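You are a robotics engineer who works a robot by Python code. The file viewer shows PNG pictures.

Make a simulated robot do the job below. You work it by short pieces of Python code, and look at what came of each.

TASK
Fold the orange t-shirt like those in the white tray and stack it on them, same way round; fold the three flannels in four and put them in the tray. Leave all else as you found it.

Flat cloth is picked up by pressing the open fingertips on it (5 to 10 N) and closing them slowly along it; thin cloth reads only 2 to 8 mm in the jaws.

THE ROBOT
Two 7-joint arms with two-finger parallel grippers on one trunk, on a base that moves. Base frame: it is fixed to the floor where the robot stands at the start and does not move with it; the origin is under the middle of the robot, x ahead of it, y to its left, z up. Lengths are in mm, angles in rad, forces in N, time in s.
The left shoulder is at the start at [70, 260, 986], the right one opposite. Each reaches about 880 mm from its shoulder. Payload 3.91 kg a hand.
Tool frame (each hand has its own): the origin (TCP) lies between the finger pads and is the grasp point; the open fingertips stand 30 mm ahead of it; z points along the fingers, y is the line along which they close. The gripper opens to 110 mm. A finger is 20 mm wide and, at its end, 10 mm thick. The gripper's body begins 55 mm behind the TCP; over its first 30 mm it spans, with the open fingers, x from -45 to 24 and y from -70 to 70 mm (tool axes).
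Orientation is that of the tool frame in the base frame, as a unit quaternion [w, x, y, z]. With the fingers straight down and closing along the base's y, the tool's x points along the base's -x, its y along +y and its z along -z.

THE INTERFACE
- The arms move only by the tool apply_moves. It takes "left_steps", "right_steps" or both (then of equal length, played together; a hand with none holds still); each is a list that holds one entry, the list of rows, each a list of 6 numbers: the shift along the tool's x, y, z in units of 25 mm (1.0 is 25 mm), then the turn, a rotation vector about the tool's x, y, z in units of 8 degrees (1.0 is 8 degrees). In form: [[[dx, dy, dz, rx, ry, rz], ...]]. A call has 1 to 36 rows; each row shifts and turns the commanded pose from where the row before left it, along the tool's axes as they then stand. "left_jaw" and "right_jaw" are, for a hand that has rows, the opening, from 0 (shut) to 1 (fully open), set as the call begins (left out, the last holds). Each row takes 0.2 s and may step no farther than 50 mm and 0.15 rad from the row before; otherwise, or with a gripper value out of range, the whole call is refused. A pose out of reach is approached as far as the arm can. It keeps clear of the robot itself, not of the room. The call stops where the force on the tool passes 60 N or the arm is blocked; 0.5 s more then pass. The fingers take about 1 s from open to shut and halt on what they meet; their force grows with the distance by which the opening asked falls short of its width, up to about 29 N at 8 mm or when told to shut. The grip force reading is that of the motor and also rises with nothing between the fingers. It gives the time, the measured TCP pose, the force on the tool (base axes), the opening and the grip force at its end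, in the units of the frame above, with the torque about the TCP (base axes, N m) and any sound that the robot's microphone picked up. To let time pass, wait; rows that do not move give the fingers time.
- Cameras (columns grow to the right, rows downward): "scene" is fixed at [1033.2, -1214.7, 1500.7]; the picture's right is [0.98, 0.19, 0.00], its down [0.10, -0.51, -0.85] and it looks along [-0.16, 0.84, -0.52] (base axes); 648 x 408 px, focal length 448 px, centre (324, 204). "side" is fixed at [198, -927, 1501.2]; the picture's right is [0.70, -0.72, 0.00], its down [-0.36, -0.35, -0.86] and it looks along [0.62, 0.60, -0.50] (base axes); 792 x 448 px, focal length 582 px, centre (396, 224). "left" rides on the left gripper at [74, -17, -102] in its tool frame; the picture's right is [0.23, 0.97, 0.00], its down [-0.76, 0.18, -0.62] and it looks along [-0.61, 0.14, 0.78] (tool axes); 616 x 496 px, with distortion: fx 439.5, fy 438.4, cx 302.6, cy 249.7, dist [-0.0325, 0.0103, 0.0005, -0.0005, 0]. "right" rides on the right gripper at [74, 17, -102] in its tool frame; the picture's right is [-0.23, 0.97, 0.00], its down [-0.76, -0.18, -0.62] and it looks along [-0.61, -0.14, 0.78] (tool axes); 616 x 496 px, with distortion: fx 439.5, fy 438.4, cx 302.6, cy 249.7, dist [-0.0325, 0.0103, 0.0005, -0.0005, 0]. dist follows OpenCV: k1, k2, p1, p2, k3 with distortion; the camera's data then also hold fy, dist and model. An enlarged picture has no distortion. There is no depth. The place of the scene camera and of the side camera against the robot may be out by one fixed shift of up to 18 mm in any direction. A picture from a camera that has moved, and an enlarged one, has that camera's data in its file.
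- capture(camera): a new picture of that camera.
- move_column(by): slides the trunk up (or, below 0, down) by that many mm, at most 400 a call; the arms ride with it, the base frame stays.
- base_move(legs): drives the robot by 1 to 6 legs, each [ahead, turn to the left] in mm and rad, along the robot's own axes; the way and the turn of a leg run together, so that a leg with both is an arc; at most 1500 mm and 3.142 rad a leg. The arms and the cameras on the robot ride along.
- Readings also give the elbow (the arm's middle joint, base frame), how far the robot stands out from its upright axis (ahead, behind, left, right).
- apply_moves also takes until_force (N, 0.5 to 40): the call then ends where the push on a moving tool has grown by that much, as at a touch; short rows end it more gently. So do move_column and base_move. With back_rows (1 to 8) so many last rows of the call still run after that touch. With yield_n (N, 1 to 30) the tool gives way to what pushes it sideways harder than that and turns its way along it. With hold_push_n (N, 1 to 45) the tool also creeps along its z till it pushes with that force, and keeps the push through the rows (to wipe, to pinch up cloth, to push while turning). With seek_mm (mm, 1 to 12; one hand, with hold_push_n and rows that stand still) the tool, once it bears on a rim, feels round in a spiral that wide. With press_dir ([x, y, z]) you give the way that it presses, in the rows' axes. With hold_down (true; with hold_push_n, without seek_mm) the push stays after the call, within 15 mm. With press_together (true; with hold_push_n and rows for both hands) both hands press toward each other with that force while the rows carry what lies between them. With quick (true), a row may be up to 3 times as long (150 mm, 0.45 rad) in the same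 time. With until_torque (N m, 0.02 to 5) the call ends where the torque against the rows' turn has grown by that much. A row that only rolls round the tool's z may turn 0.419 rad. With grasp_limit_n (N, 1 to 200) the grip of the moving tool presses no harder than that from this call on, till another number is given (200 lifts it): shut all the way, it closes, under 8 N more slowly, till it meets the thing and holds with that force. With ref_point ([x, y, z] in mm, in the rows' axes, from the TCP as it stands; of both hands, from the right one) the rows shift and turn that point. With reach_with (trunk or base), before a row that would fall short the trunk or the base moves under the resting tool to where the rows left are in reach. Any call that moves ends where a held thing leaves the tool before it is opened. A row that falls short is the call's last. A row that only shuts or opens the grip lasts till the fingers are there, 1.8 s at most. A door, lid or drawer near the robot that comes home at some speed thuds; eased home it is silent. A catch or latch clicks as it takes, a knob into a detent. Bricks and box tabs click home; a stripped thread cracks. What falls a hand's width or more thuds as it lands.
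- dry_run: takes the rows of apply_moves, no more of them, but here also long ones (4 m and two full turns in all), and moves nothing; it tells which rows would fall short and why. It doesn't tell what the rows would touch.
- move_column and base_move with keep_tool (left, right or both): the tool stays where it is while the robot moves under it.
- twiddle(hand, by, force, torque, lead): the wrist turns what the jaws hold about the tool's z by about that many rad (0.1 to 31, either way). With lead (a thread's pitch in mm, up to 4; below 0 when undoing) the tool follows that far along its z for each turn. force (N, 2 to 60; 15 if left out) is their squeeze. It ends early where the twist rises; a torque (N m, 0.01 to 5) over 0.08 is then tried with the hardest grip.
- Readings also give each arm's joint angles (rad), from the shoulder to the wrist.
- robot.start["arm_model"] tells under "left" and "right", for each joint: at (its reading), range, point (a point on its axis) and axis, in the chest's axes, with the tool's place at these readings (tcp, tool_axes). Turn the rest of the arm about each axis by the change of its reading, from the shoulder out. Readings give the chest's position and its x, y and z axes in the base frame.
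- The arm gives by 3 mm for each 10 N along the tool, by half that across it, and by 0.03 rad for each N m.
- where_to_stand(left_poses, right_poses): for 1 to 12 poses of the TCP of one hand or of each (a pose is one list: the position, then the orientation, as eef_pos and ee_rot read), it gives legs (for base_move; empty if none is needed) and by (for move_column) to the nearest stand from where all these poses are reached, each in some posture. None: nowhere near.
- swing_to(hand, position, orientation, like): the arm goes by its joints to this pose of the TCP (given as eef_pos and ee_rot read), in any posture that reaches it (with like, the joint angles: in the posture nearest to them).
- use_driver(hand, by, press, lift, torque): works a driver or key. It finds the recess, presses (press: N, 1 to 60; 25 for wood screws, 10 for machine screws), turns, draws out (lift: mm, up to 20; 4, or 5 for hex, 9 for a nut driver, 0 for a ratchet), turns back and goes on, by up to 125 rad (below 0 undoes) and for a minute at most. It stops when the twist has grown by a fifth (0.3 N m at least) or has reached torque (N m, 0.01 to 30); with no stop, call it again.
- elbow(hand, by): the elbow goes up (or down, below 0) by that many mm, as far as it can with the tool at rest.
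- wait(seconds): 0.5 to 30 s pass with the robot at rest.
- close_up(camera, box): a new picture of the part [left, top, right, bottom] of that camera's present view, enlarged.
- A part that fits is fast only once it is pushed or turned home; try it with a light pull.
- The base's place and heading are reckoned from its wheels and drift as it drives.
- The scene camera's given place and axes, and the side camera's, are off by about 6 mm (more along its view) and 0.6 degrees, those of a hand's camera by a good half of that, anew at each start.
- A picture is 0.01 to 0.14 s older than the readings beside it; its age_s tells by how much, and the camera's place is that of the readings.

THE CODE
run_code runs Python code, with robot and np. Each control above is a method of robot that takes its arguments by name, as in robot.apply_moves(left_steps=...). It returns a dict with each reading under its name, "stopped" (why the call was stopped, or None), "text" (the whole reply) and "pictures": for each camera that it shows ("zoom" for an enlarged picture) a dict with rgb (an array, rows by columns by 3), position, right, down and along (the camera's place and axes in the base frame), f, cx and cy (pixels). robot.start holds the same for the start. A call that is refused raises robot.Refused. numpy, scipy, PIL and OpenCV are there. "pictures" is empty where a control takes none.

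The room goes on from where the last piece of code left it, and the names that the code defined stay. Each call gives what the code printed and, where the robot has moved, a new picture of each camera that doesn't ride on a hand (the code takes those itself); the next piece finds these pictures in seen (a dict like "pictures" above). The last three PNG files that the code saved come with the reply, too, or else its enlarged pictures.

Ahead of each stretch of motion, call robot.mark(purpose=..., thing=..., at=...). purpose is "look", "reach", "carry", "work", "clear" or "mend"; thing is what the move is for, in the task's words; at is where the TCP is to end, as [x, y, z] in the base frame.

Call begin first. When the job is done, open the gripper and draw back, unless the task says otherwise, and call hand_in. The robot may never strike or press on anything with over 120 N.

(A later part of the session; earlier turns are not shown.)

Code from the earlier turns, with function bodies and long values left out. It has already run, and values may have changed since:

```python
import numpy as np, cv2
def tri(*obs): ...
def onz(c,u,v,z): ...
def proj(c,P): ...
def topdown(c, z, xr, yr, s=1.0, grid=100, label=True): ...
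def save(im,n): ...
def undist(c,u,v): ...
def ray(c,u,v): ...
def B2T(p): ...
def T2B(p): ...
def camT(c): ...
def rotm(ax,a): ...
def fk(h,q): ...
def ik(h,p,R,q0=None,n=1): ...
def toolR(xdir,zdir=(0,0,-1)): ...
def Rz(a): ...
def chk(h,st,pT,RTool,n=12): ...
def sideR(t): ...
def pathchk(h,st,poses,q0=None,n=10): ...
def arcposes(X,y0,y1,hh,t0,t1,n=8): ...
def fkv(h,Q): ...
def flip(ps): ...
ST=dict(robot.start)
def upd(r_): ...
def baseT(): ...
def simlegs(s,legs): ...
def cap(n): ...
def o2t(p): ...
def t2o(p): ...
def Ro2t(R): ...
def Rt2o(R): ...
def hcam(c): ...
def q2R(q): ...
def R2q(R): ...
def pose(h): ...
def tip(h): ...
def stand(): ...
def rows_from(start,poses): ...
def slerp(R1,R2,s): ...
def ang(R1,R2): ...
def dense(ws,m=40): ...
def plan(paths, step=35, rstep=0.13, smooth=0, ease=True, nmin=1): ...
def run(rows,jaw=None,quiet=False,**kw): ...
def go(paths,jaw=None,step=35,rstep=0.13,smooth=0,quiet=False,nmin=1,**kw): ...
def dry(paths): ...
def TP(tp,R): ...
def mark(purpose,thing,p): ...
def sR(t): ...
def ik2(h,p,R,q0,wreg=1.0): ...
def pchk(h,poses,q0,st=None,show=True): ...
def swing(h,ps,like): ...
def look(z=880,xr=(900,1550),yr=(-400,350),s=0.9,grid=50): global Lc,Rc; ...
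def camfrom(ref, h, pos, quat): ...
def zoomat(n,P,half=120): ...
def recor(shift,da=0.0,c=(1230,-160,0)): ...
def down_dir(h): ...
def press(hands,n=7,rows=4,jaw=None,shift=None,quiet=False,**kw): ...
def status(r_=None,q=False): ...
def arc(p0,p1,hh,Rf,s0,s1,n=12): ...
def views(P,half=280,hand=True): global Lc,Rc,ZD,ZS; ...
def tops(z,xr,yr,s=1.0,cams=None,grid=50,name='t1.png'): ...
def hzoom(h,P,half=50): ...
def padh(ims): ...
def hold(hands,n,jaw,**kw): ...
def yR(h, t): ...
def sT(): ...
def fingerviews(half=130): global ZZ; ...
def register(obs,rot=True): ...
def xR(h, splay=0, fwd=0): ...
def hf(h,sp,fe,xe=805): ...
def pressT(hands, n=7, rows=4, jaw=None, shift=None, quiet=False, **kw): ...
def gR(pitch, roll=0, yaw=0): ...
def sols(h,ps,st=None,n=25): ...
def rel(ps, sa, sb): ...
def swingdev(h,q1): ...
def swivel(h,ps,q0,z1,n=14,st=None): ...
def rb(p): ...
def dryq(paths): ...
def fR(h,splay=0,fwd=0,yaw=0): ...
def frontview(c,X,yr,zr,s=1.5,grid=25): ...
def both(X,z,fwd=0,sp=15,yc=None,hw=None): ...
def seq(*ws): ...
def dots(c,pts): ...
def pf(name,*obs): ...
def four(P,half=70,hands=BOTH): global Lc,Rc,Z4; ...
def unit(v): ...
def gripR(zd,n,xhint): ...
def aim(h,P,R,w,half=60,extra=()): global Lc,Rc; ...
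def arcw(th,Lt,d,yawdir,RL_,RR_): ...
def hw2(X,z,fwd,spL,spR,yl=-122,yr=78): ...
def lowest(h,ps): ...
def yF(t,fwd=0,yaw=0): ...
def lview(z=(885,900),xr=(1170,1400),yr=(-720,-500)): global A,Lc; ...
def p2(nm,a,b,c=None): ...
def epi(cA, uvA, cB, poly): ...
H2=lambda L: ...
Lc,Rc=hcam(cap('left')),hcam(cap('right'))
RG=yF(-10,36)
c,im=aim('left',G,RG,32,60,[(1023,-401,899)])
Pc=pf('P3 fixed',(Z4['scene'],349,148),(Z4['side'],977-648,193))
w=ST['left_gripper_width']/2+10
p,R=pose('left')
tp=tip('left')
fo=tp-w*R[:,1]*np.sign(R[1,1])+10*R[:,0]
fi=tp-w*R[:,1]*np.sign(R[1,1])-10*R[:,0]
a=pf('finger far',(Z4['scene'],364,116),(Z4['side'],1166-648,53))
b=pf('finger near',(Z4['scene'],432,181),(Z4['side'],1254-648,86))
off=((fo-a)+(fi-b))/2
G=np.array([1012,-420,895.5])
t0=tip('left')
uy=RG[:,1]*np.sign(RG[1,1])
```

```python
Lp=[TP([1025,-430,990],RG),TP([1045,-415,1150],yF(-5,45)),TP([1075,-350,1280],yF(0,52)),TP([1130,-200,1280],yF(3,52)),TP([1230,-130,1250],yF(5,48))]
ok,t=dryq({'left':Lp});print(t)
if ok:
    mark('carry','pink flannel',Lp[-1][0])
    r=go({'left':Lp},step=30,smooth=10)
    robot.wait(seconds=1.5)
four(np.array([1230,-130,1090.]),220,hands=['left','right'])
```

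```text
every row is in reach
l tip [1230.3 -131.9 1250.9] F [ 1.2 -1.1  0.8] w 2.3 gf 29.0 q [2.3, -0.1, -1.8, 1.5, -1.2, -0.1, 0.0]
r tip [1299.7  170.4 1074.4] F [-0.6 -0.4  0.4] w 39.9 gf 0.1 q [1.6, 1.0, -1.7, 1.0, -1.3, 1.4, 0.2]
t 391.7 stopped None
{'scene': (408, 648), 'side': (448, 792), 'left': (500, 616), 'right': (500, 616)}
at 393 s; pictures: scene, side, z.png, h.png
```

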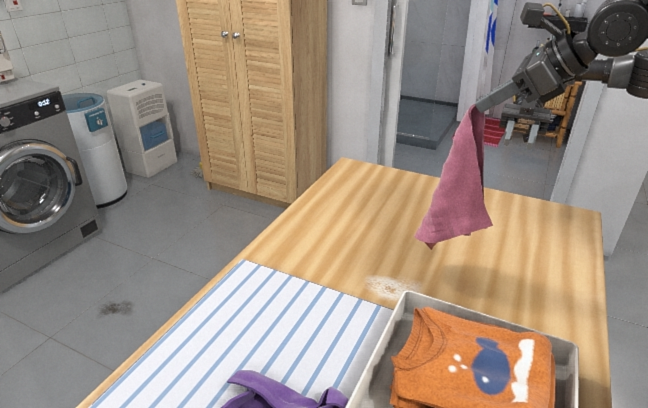

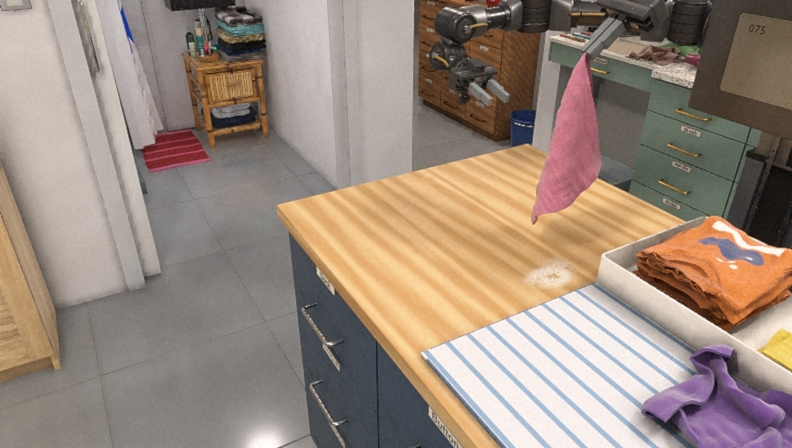

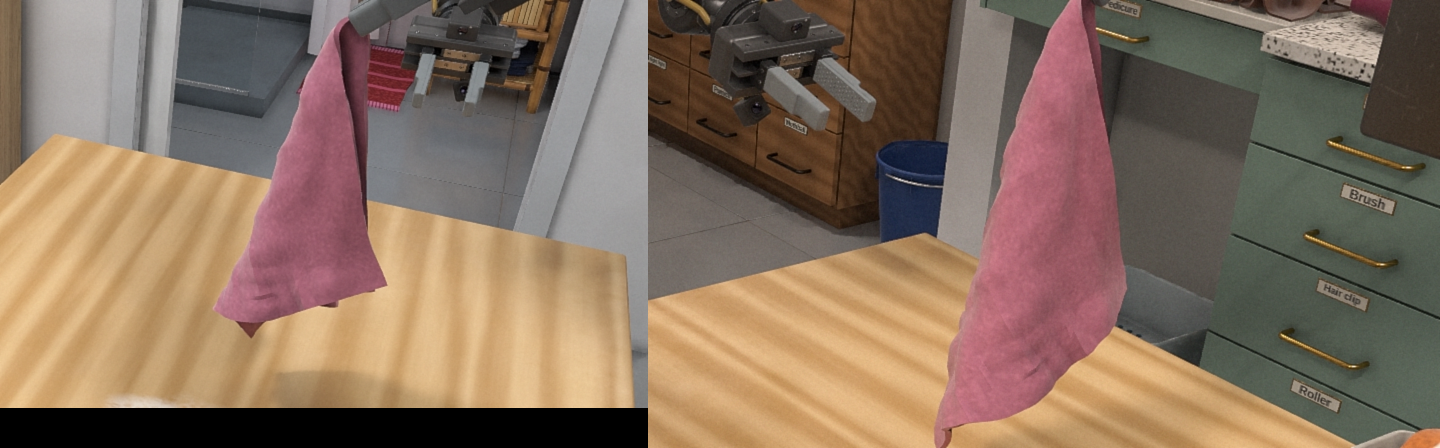

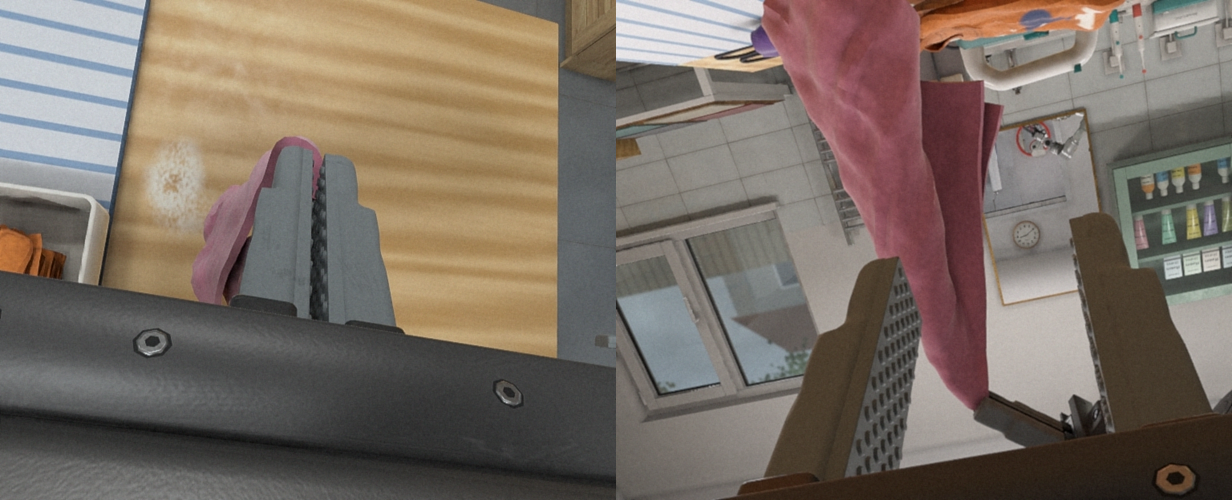

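```python
four(np.array([1255,-130,1050.]),90,hands=['right'])
```

```text
{'scene': (408, 648), 'side': (448, 792), 'right': (500, 616)}
at 396 s; pictures: z.png, h.png
```

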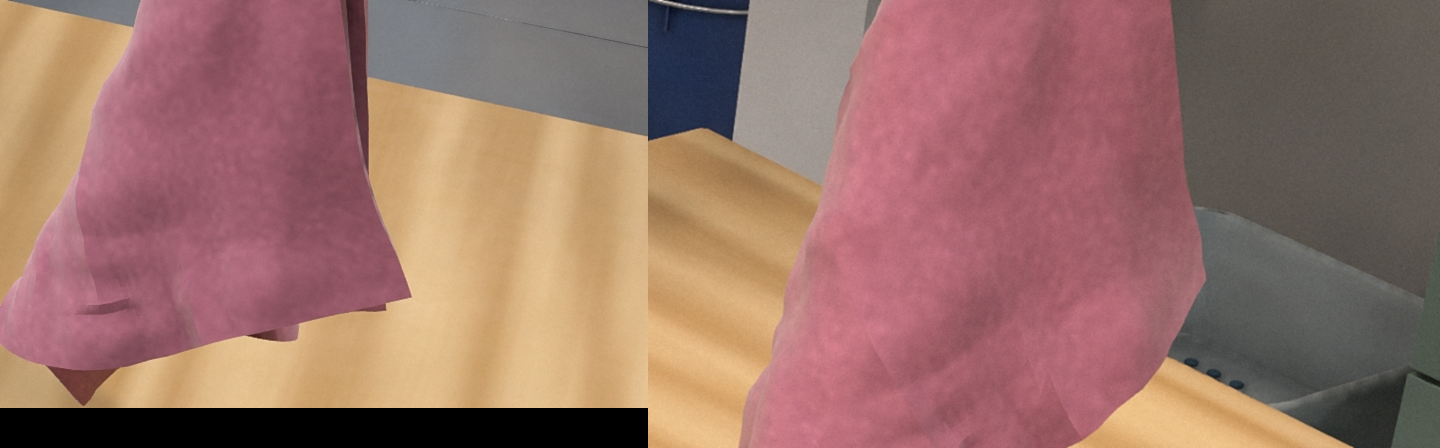

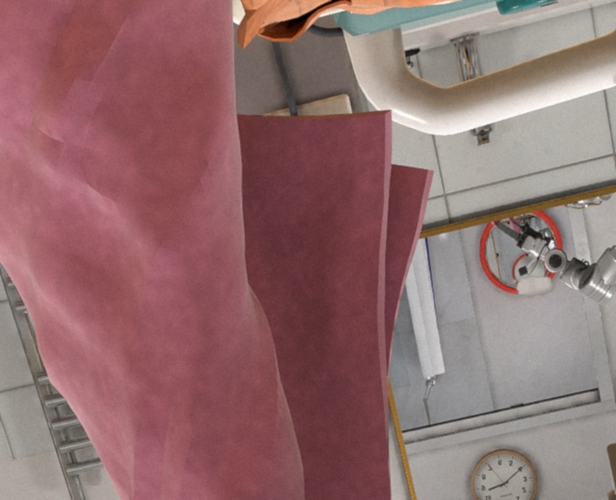

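```python
z=Z4
Bp=pf('B',(z['right'],390,110),(z['scene'],386,311))
Dp=pf('D',(z['right'],432,170),(z['scene'],412,297));pf('D3',(z['right'],432,170),(z['scene'],412,297),(z['side'],1206-648,280))
pf('bend',(z['right'],234,0),(z['scene'],298,338))
o,d=ray(z['right'],240,114);print([(o+d*s).round(0) for s in(400,420,440,460,480)])
print(np.linalg.norm(Bp-tip('left')),np.linalg.norm(Dp-tip('left')))
RcF=Rc;Zr0=z['right']
```

```text
B [1283. -140. 1020.] [0.8, 0.8]
D [1291. -154. 1037.] [0.5, 0.5]
D3 [1291. -159. 1038.] [0.5, 2.3, 1.9]
bend [1254. -119.  987.] [1.0, 1.0]
[array([1254.,  -77., 1016.]), array([1251.,  -97., 1014.]), array([1248., -117., 1013.]), array([1244., -136., 1012.]), array([1241., -156., 1011.])]
236.7938461624145 223.10655107726677
at 396 s; pictures: none, as the robot has not moved
```

```python
Lt=np.array([1235,-165,1260.])
for ya in(30,40):
    Lp=[TP(Lt,yF(5,48,ya))]
    Bn=Lt+Rz(np.radians(ya))@(Bp-tip('left'));yw=-105+ya+3
    RD=fR('right',90,0,yw);D=Bn+20*RD[:,2]+[0,0,10]
    Rp=[TP([1345,40,1055],fR('right',82,0,yw/2)),TP(D-62*RD[:,2],RD),TP(D,RD)]
    print(ya,Bn.round(0));pchk('left',Lp,ST['left_joint angles']);pchk('right',Rp,ST['right_joint angles'])
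    print(dryq({'left':Lp*3,'right':Rp}))
```

```text
30 [1285. -145. 1029.]
left [1256 -156 1280] 4.0 [ 2.41 -0.38 -2.01  1.18 -1.45  0.2   0.32] elbow [1543 -297 1473]
right [1362   64 1059] 0.0 [ 0.17  1.15 -0.27  2.2  -0.38  0.11  1.16] elbow [1719  399 1071]
right [1354 -123 1039] 0.0 [ 0.03  0.04 -0.61  2.34  0.41 -0.74 -0.24] elbow [1742   56  849]
right [1295 -142 1039] 0.0 [ 0.22  0.09 -0.68  2.16  0.46 -0.73 -0.1 ] elbow [1671   70  863]
(False, "left hand would fall short: row 1, 2, 3 (row 1: the arm would meet the robot's body; short by 9.0 mm and 0.209 rad; no clear posture reaches the last pose from here; it does with the base -100.0 mm ahead and 0.0 to the left; it does with the tool turned by [0.175, 0.052, -0.192] rad about the base axes; with reach_with the robot looks for a place from which the rows are in reach)")
40 [1281. -137. 1029.]
left [1254 -153 1280] 27.7 [ 2.42 -0.38 -2.04  1.18 -1.45  0.24  0.43] elbow [1544 -297 1474]
right [1360   65 1059] 0.0 [ 0.22  1.14 -0.29  2.14 -0.45  0.23  1.15] elbow [1710  397 1071]
right [1344 -103 1039] 0.0 [ 0.13  0.32 -0.53  2.33  0.04 -0.72  0.31] elbow [1704  162  870]
right [1290 -132 1039] 0.0 [ 0.26  0.24 -0.55  2.16  0.03 -0.7   0.32] elbow [1656  132  875]
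(False, "left hand would fall short: row 1, 2, 3 (row 1: the arm would meet the robot's body; short by 12.0 mm and 0.419 rad; no clear posture reaches the last pose from here; it does with the base -100.0 mm ahead and 0.0 to the left and the trunk moved by 150.0; it does with the tool turned by [0.314, 0.157, -0.384] rad about the base axes; with reach_with the robot looks for a place from which the rows are in reach)")
at 398 s; pictures: scene, side
```

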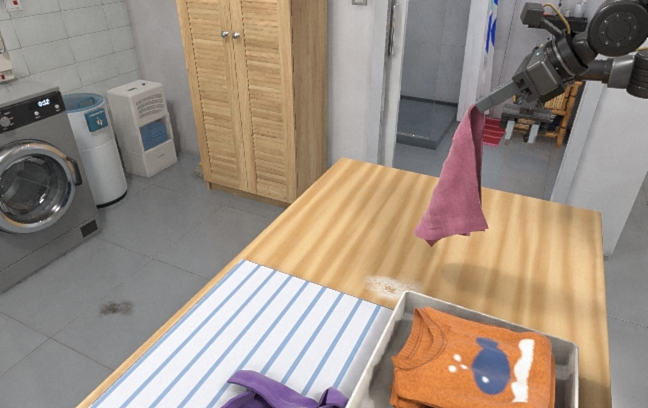

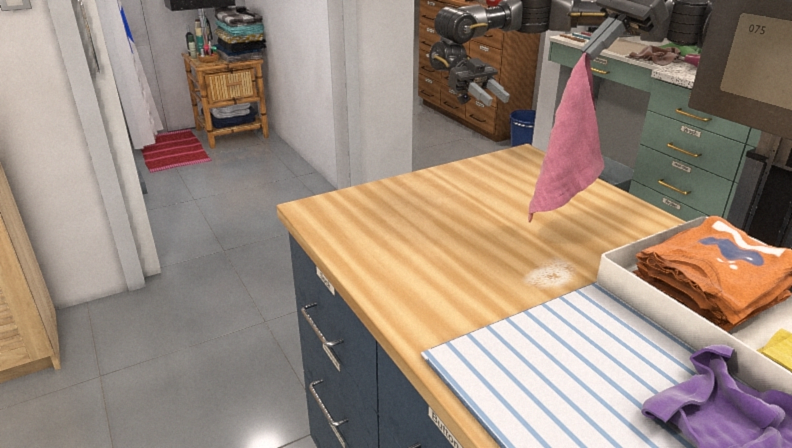

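```python
for yw,sp in((-55,90),(-55,82),(-50,90)):
    RD=fR('right',sp,0,yw);lat=RD[:,1]*np.sign(RD[0,1])
    D=Bp+15*RD[:,2]-(17-4)*lat+[0,0,11]
    Rp=[TP([1325,30,1055],fR('right',80,0,yw/2)),TP(D-55*RD[:,2],RD),TP(D,RD)]
    print(yw,sp,D.round(0));pchk('right',Rp,ST['right_joint angles']);print(dryq({'right':Rp}))
```

```text
-55 90 [1264. -138. 1031.]
right [1339   56 1060] 0.0 [ 0.48  1.15 -0.54  2.05 -0.45  0.28  1.16] elbow [1675  397 1091]
right [1333  -89 1031] 0.0 [ 0.24  0.54 -0.6   2.27 -0.04 -0.57  0.6 ] elbow [1674  238  910]
right [1288 -121 1031] 0.0 [ 0.34  0.43 -0.62  2.13 -0.07 -0.57  0.58] elbow [1635  199  905]
(True, 'every row is in reach')
-55 82 [1264. -138. 1029.]
right [1339   56 1060] 0.0 [ 0.48  1.15 -0.54  2.05 -0.45  0.28  1.16] elbow [1675  397 1091]
right [1333  -90 1041] 0.0 [ 0.38  0.61 -0.65  2.33 -0.2  -0.78  0.84] elbow [1634  259  939]
right [1288 -121 1033] 0.0 [ 0.44  0.47 -0.63  2.17 -0.24 -0.75  0.77] elbow [1607  211  924]
(True, 'every row is in reach')
-50 90 [1264. -140. 1031.]
right [1337   57 1060] 0.0 [ 0.51  1.15 -0.56  2.02 -0.48  0.34  1.14] elbow [1670  396 1092]
right [1329  -85 1031] 0.0 [ 0.28  0.62 -0.6   2.24 -0.13 -0.47  0.73] elbow [1663  262  928]
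right [1287 -120 1031] 0.0 [ 0.39  0.49 -0.62  2.1  -0.17 -0.48  0.7 ] elbow [1624  218  919]
(True, 'every row is in reach')
at 398 s; pictures: scene, side
```

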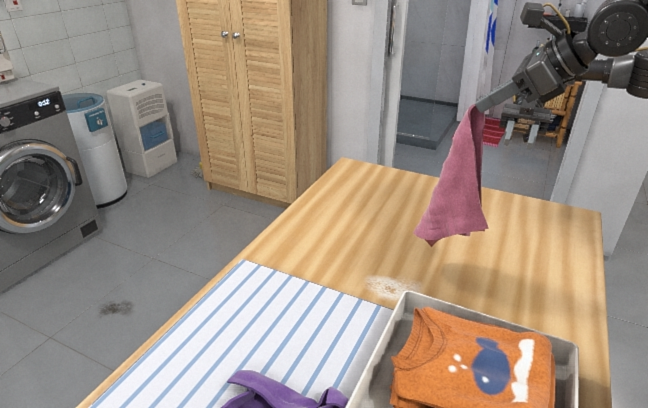

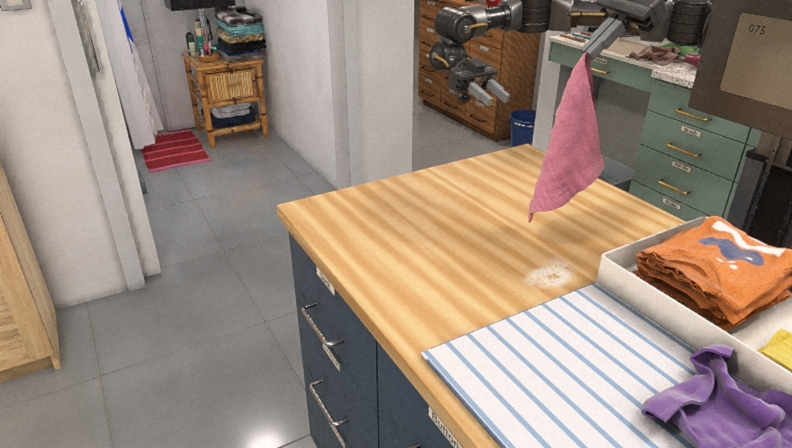

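```python
RD=fR('right',90,0,-52);lat=RD[:,1]*np.sign(RD[0,1])
D=Bp+15*RD[:,2]-(17-4)*lat+[0,0,11]
mark('reach','pink flannel second corner',TP(D,RD)[0])
r=go({'right':[TP([1305,70,1060],fR('right',82,0,-5)),TP([1320,-25,1045],fR('right',87,0,-28))]},jaw=34,step=30,smooth=6)
print([k for k in ST if 'elbow' in k],o2t(ST['right_elbow']).round(0))
o_=pchk('right',[TP(D-55*RD[:,2],RD),TP(D,RD)],ST['right_joint angles'])
```

```text
l tip [1230.3 -132.  1251.1] F [ 1.2 -0.5  0.8] w 2.3 gf 28.7 q [2.3, -0.1, -1.8, 1.5, -1.2, -0.1, 0.0]
r tip [1320.3  -25.  1045.7] F [-0.2  0.   0.5] w 34.0 gf 0.1 q [0.4, 1.0, -0.5, 2.1, -0.4, 0.2, 1.1]
t 400.2 stopped None
['left_elbow', 'right_elbow'] [1662.  360. 1029.]
right [1331  -87 1031] 0.0 [ 0.24  0.56 -0.54  2.25 -0.15 -0.51  0.68] elbow [1673  244  914]
right [1287 -120 1031] 0.0 [ 0.34  0.43 -0.56  2.11 -0.19 -0.51  0.64] elbow [1635  200  906]
at 400 s; pictures: scene, side
```

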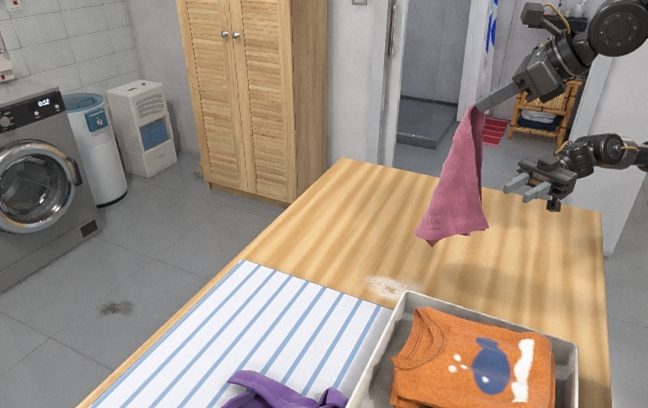

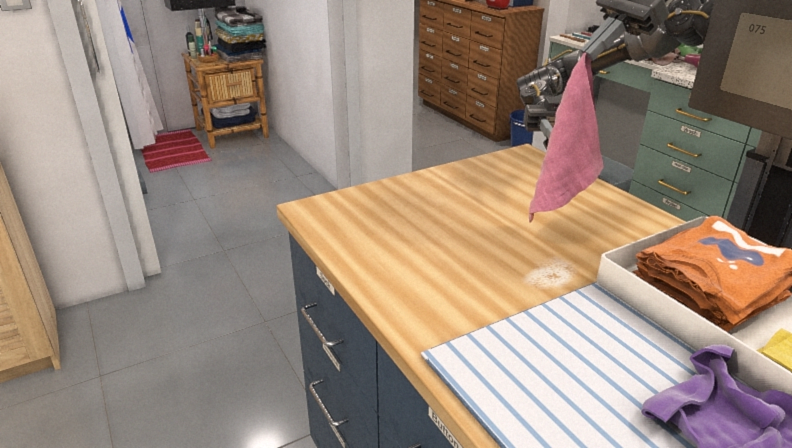

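```python
r=upd(robot.elbow(hand='right',by=170));status(r);print(o2t(ST['right_elbow']).round(0))
o_=pchk('right',[TP(D-55*RD[:,2],RD),TP(D,RD)],ST['right_joint angles'])
if o_[-1][2][2]>980:
    r=go({'right':[TP(D-55*RD[:,2],RD)]},step=30)
    print(o2t(ST['right_elbow']).round(0))
B2,im=aim('right',D,RD,34,70,[Bp,Dp])
A2=zoomat('scene',np.array([1280,-140,1035.]),100)
save(padh([A2['rgb'],im]),'h.png')
```

```text
l tip [1230.1 -132.4 1251.1] F [ 0.8 -0.8  1.1] w 2.3 gf 29.2 q [2.3, -0.1, -1.8, 1.5, -1.2, -0.1, 0.0]
r tip [1319.7  -24.9 1045.4] F [-0.3  0.   0.7] w 34.0 gf 0.0 q [1.5, 1.1, -2.2, 2.1, 0.5, 0.2, 1.2]
t 402.9 stopped None
[1585.  383. 1200.]
right [1331  -87 1031] 0.0 [ 1.21  0.77 -2.12  2.24  1.01 -0.53  0.75] elbow [1510  300 1112]
right [1287 -120 1031] 0.0 [ 1.29  0.65 -2.12  2.09  0.95 -0.58  0.92] elbow [1476  264 1125]
l tip [1230.2 -132.  1251.1] F [ 0.8 -0.5  0.8] w 2.3 gf 29.5 q [2.3, -0.1, -1.8, 1.5, -1.2, -0.1, 0.0]
r tip [1307.3 -104.6 1030.4] F [-0.1  0.2  0.8] w 34.0 gf 0.0 q [1.1, 0.8, -2.0, 2.2, 0.9, -0.5, 0.8]
t 404.4 stopped None
[1523.  308. 1098.]
at 404 s; pictures: scene, side, h.png
```

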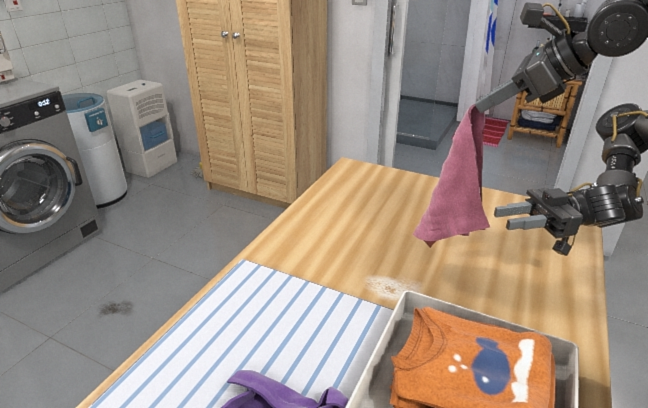

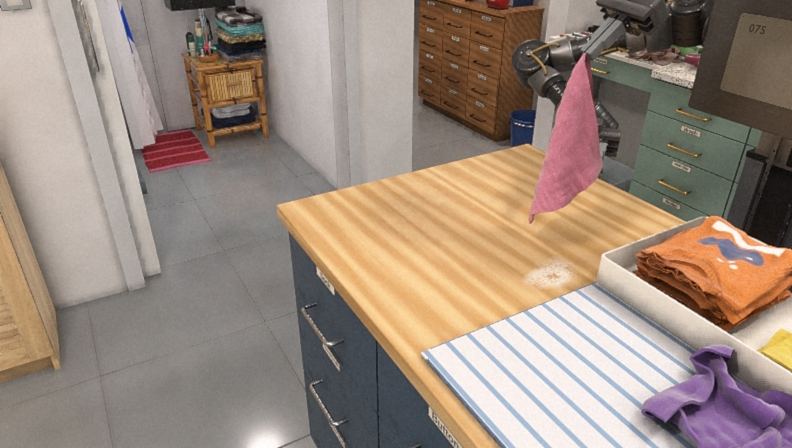

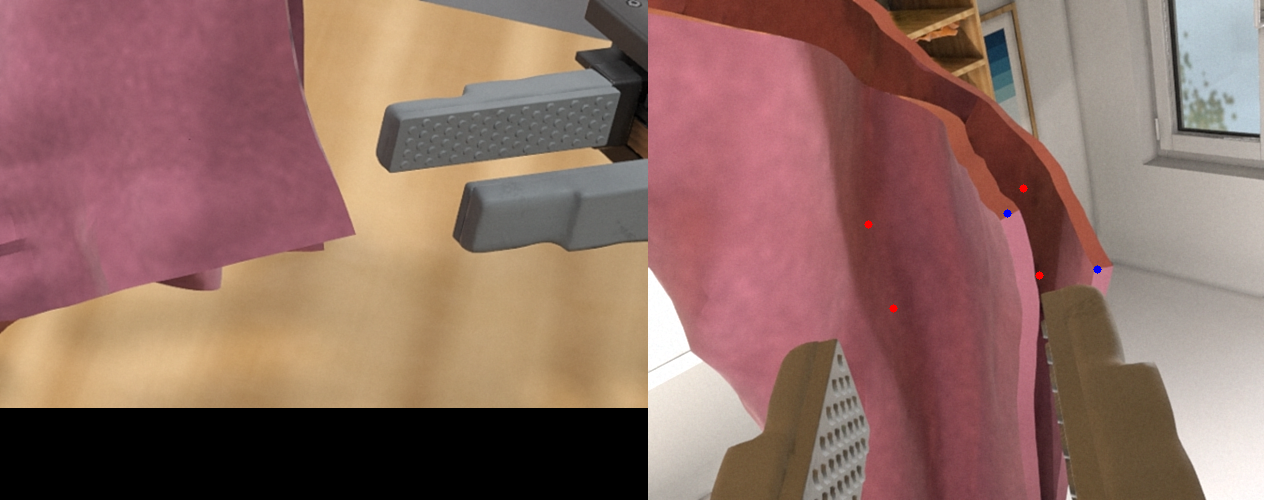

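```python
D=D+1.0*lat
r=go({'right':[TP(D,RD)]},step=16)
B2,im=aim('right',D,RD,34,60)
A2=zoomat('scene',np.array([1280,-140,1035.]),100)
save(padh([A2['rgb'],B2['rgb']]),'h.png')
```

```text
l tip [1230.3 -132.  1251.1] F [ 1.  -0.8  0.9] w 2.3 gf 29.2 q [2.3, -0.1, -1.8, 1.5, -1.2, -0.1, 0.0]
r tip [1264.5 -140.2 1031.5] F [0.1 0.1 0.5] w 34.0 gf 0.1 q [1.2, 0.7, -2.0, 2.1, 0.9, -0.6, 0.9]
t 406.2 stopped None
at 406 s; pictures: scene, side, h.png
```

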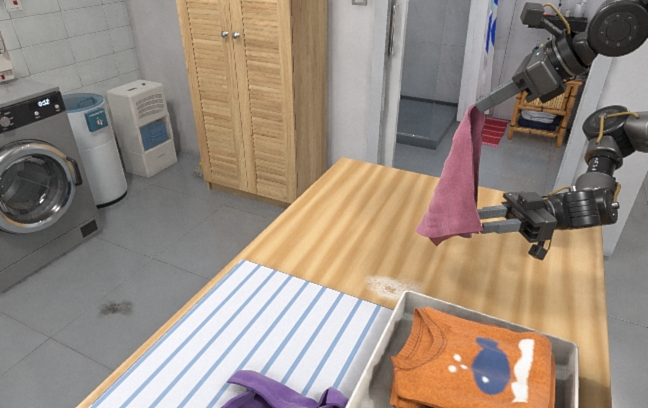

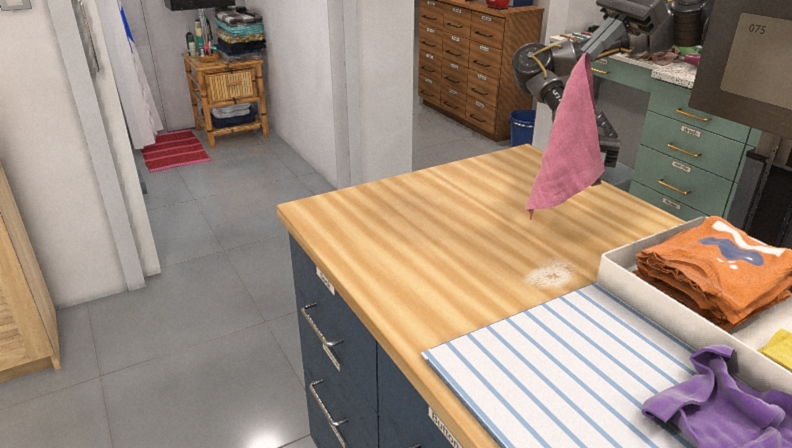

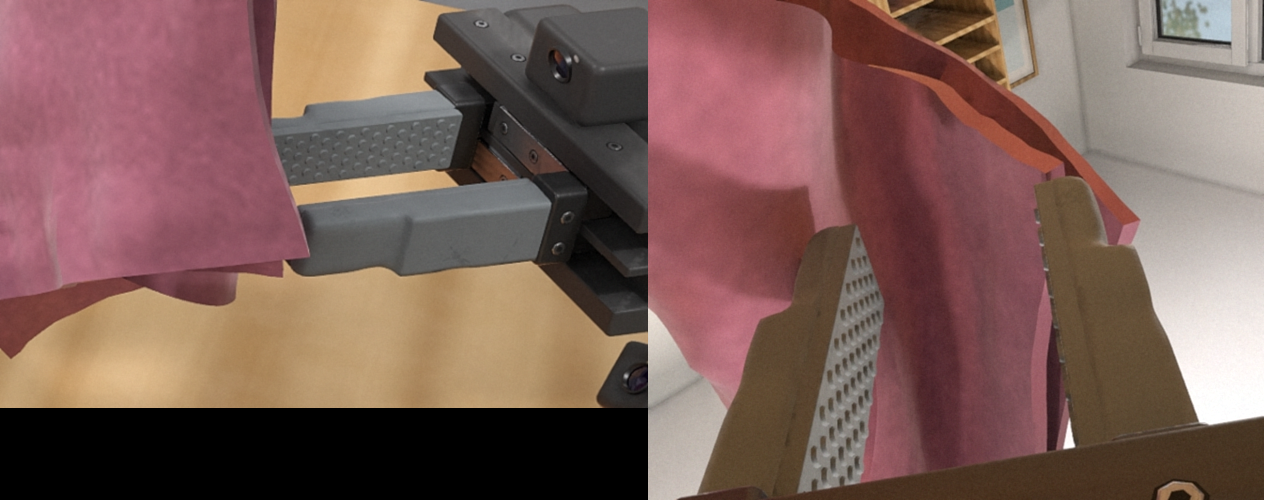

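```python
mark('mend','pink flannel second corner',TP(D,RD)[0])
RD=fR('right',90,0,-60);lat=RD[:,1]*np.sign(RD[0,1])
D=Bp+17*RD[:,2]-(10-5)*lat+[0,0,11]
r=go({'right':[TP(D-42*RD[:,2],RD)]},jaw=20,step=10)
robot.wait(seconds=2.5)
B2,im=aim('right',D,RD,20,50,[Bp,Dp])
A2=zoomat('scene',np.array([1280,-140,1035.]),100)
save(padh([A2['rgb'],im]),'h.png')
```

```text
l tip [1230.4 -132.1 1251.1] F [ 0.9 -0.5  1. ] w 2.3 gf 28.4 q [2.3, -0.1, -1.8, 1.5, -1.2, -0.1, 0.0]
r tip [1302.7 -122.8 1031.1] F [-0.2  0.1  0.4] w 20.1 gf 0.0 q [1.0, 0.6, -1.9, 2.3, 1.1, -0.7, 0.5]
t 407.7 stopped None
at 410 s; pictures: scene, side, h.png
```

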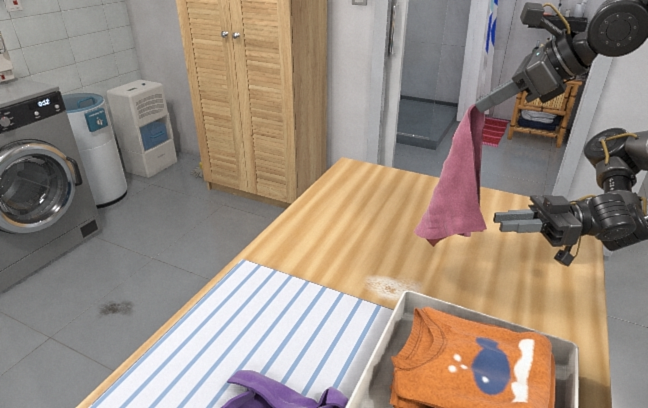

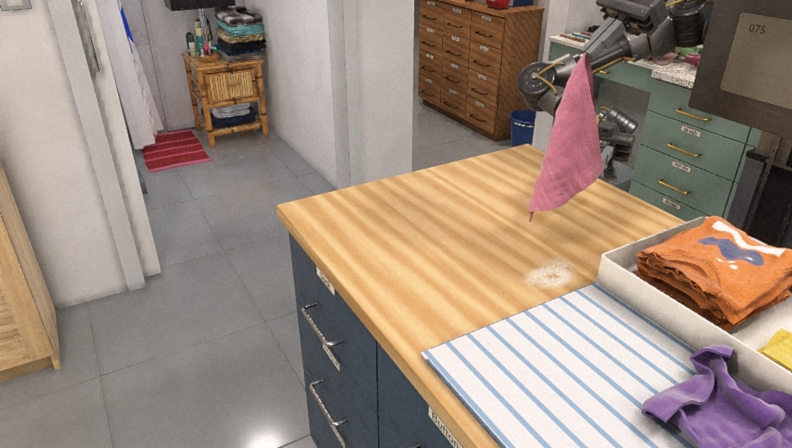

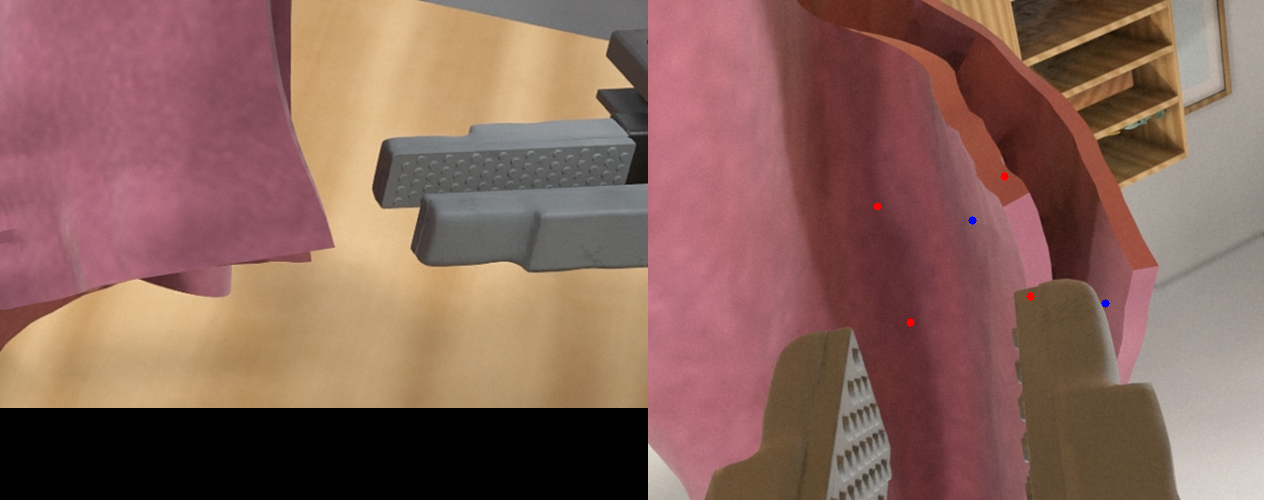

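```python
robot.wait(seconds=4)
ims=[];cs=[]
for i in range(4):
    c_=hzoom('right',Bp,35);cs.append(c_);im=c_['rgb'].copy();u,v=proj(c_,Bp);cv2.circle(im,(int(u),int(v)),5,(0,0,255),-1);ims.append(cv2.resize(im,None,fx=0.6,fy=0.6))
    if i<3: robot.wait(seconds=0.5)
A2=zoomat('scene',np.array([1280,-140,1035.]),100)
save(padh(ims),'h.png');save(padh([A2['rgb'],cs[-1]['rgb']]),'z.png')
```

```text
at 416 s; pictures: scene, side, h.png, z.png
```

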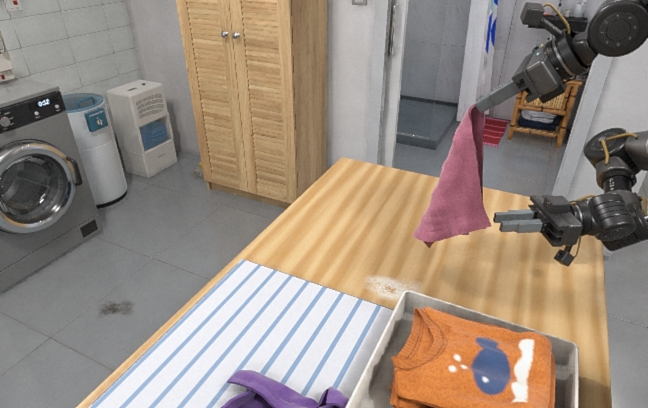

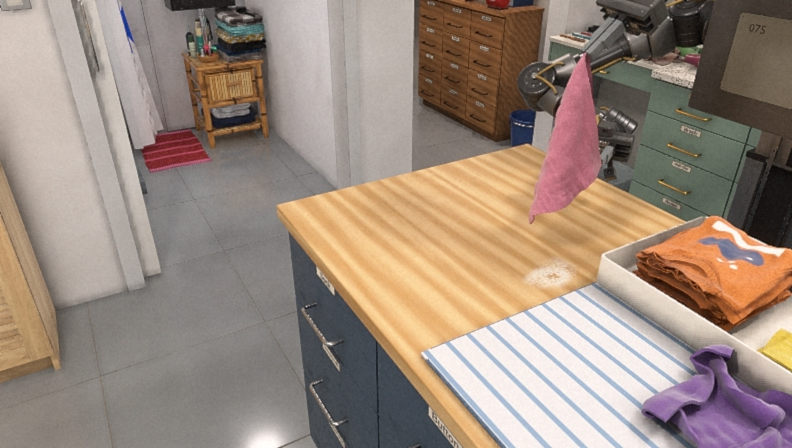

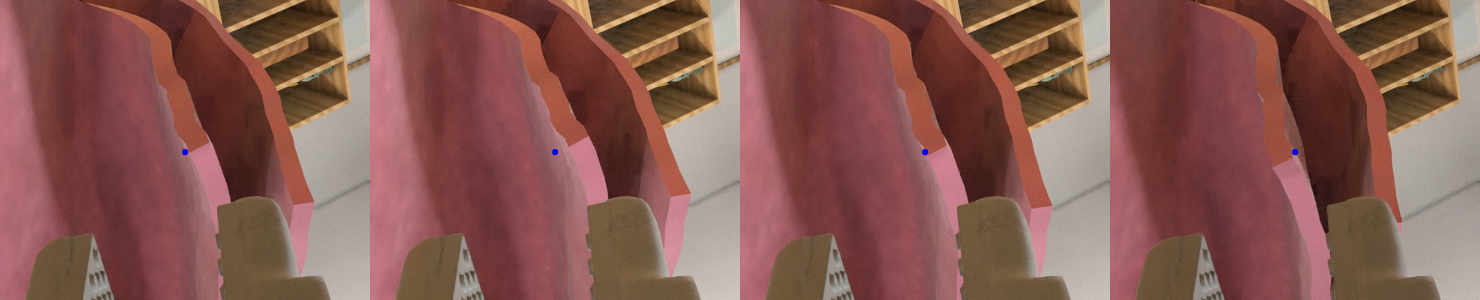

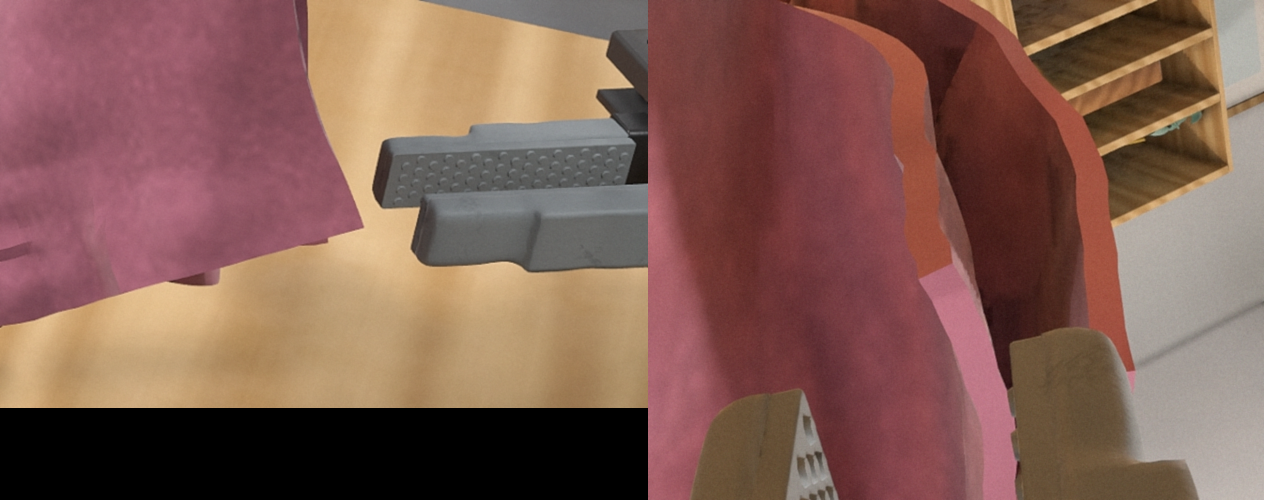

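```python
D=Bp+20*RD[:,2]-(10-9)*lat+[0,0,9]
r=go({'right':[TP(D-32*RD[:,2],RD),TP(D,RD)]},step=14)
Rc=hcam(cap('right'));B2=hzoom('right',D,50)
A2=zoomat('scene',np.array([1280,-140,1035.]),100)
save(padh([A2['rgb'],B2['rgb']]),'h.png')
```

```text
l tip [1230.3 -132.  1251.1] F [ 0.8 -0.5  1. ] w 2.3 gf 29.3 q [2.3, -0.1, -1.8, 1.5, -1.2, -0.1, 0.0]
r tip [1265.  -149.4 1030.2] F [-0.1  0.2  0.5] w 20.1 gf 0.0 q [1.1, 0.6, -1.9, 2.1, 1.0, -0.7, 0.6]
t 417.2 stopped None
at 417 s; pictures: scene, side, h.png
```

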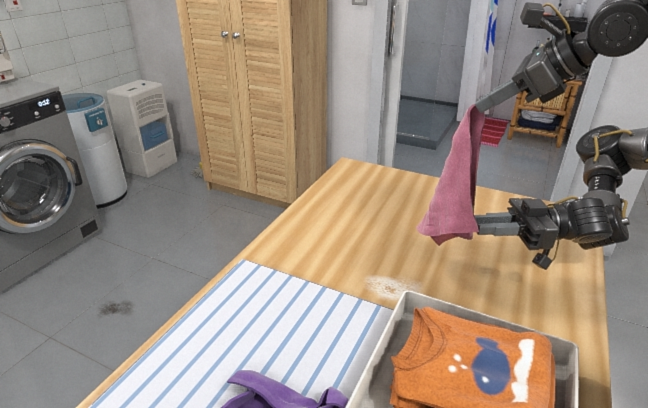

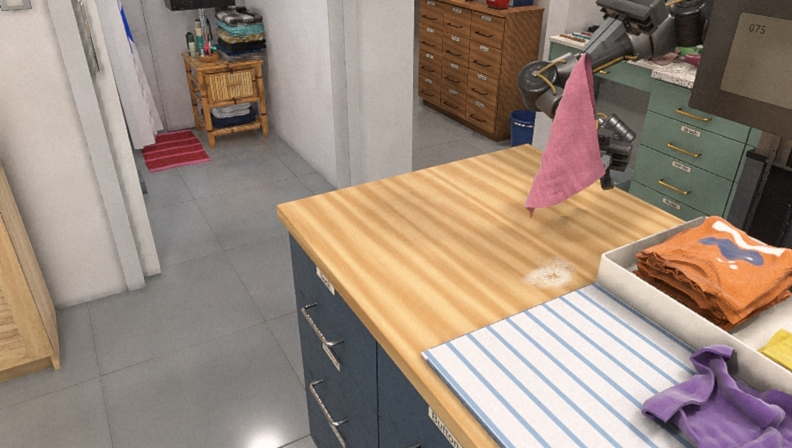

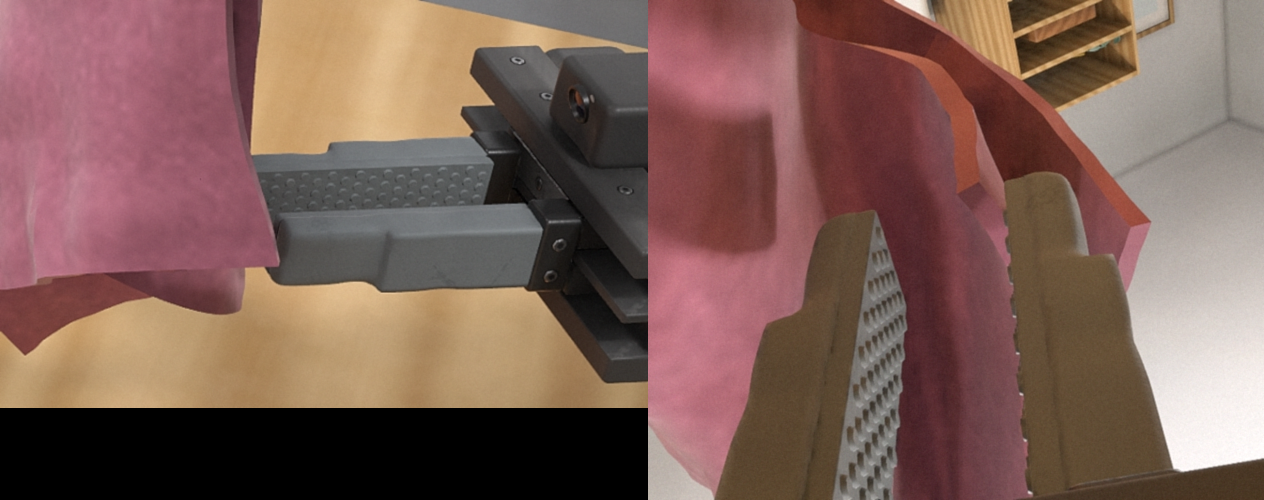

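```python
D=D+[0,0,-10]-1.5*lat
r=go({'right':[TP(D,RD)]},step=6)
r=hold(['right'],2,20,quiet=True)
Rc=hcam(cap('right'));B2=hzoom('right',D,50)
A2=zoomat('scene',np.array([1280,-140,1035.]),100)
save(padh([A2['rgb'],B2['rgb']]),'h.png')
```

```text
l tip [1230.2 -132.1 1251. ] F [ 0.7 -0.5  0.9] w 2.3 gf 29.0 q [2.3, -0.1, -1.8, 1.5, -1.2, -0.1, 0.0]
r tip [1265.1 -147.1 1018.6] F [-0.1  0.2  0.5] w 20.1 gf 0.0 q [1.1, 0.6, -1.9, 2.1, 1.1, -0.7, 0.6]
t 419.3 stopped None
at 420 s; pictures: scene, side, h.png
```

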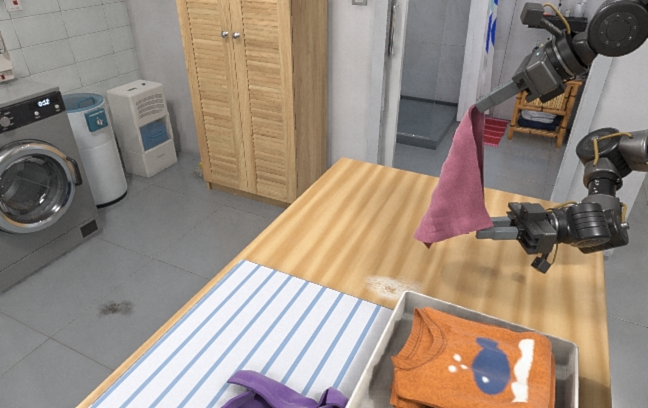

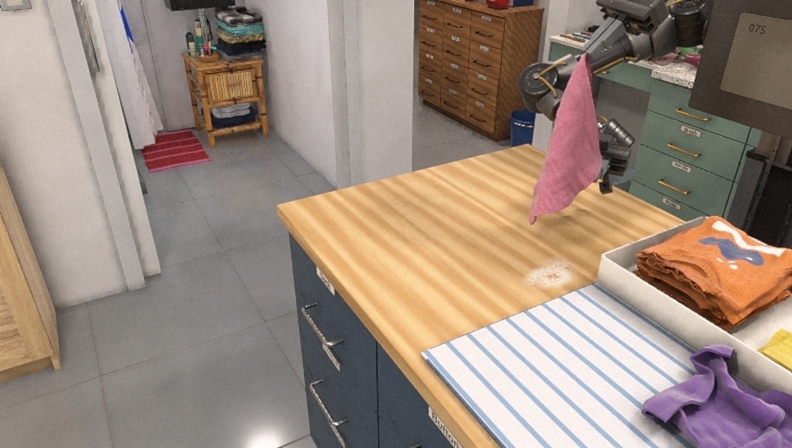

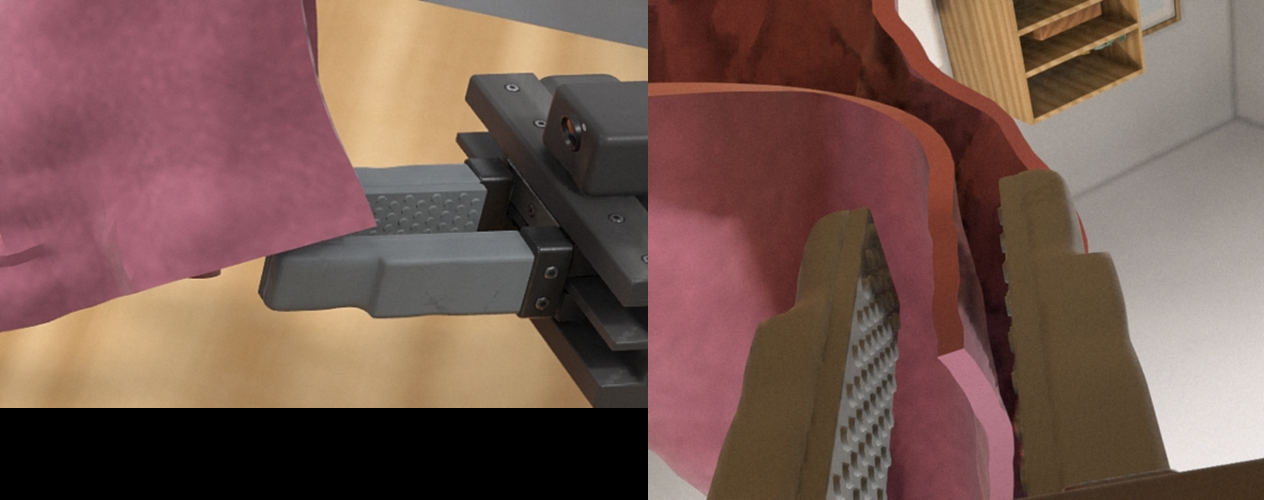

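```python
r=go({'right':[TP(tip('right')+[2,1,8],RD)]},jaw=0,nmin=2,quiet=True)
r=hold(['right'],2,0)
Rc=hcam(cap('right'));B2=hzoom('right',D,50)
A2=zoomat('scene',np.array([1280,-140,1035.]),100)
save(padh([A2['rgb'],B2['rgb']]),'h.png')
print(np.linalg.norm(tip('left')-tip('right')))
```

```text
l tip [1230.3 -132.1 1251.1] F [ 0.7 -0.5  0.9] w 2.3 gf 28.8 q [2.3, -0.1, -1.8, 1.5, -1.2, -0.1, 0.0]
r tip [1267.3 -146.3 1026.8] F [-0.1  0.2  0.1] w 3.0 gf 29.3 q [1.1, 0.6, -1.9, 2.1, 1.1, -0.7, 0.6]
t 422.9 stopped None | left_mean force: [0.58, -0.71, 0.87] / right_mean force: [-0.01, 0.24, -0.02]
227.7127047047787
at 423 s; pictures: scene, side, h.png
```

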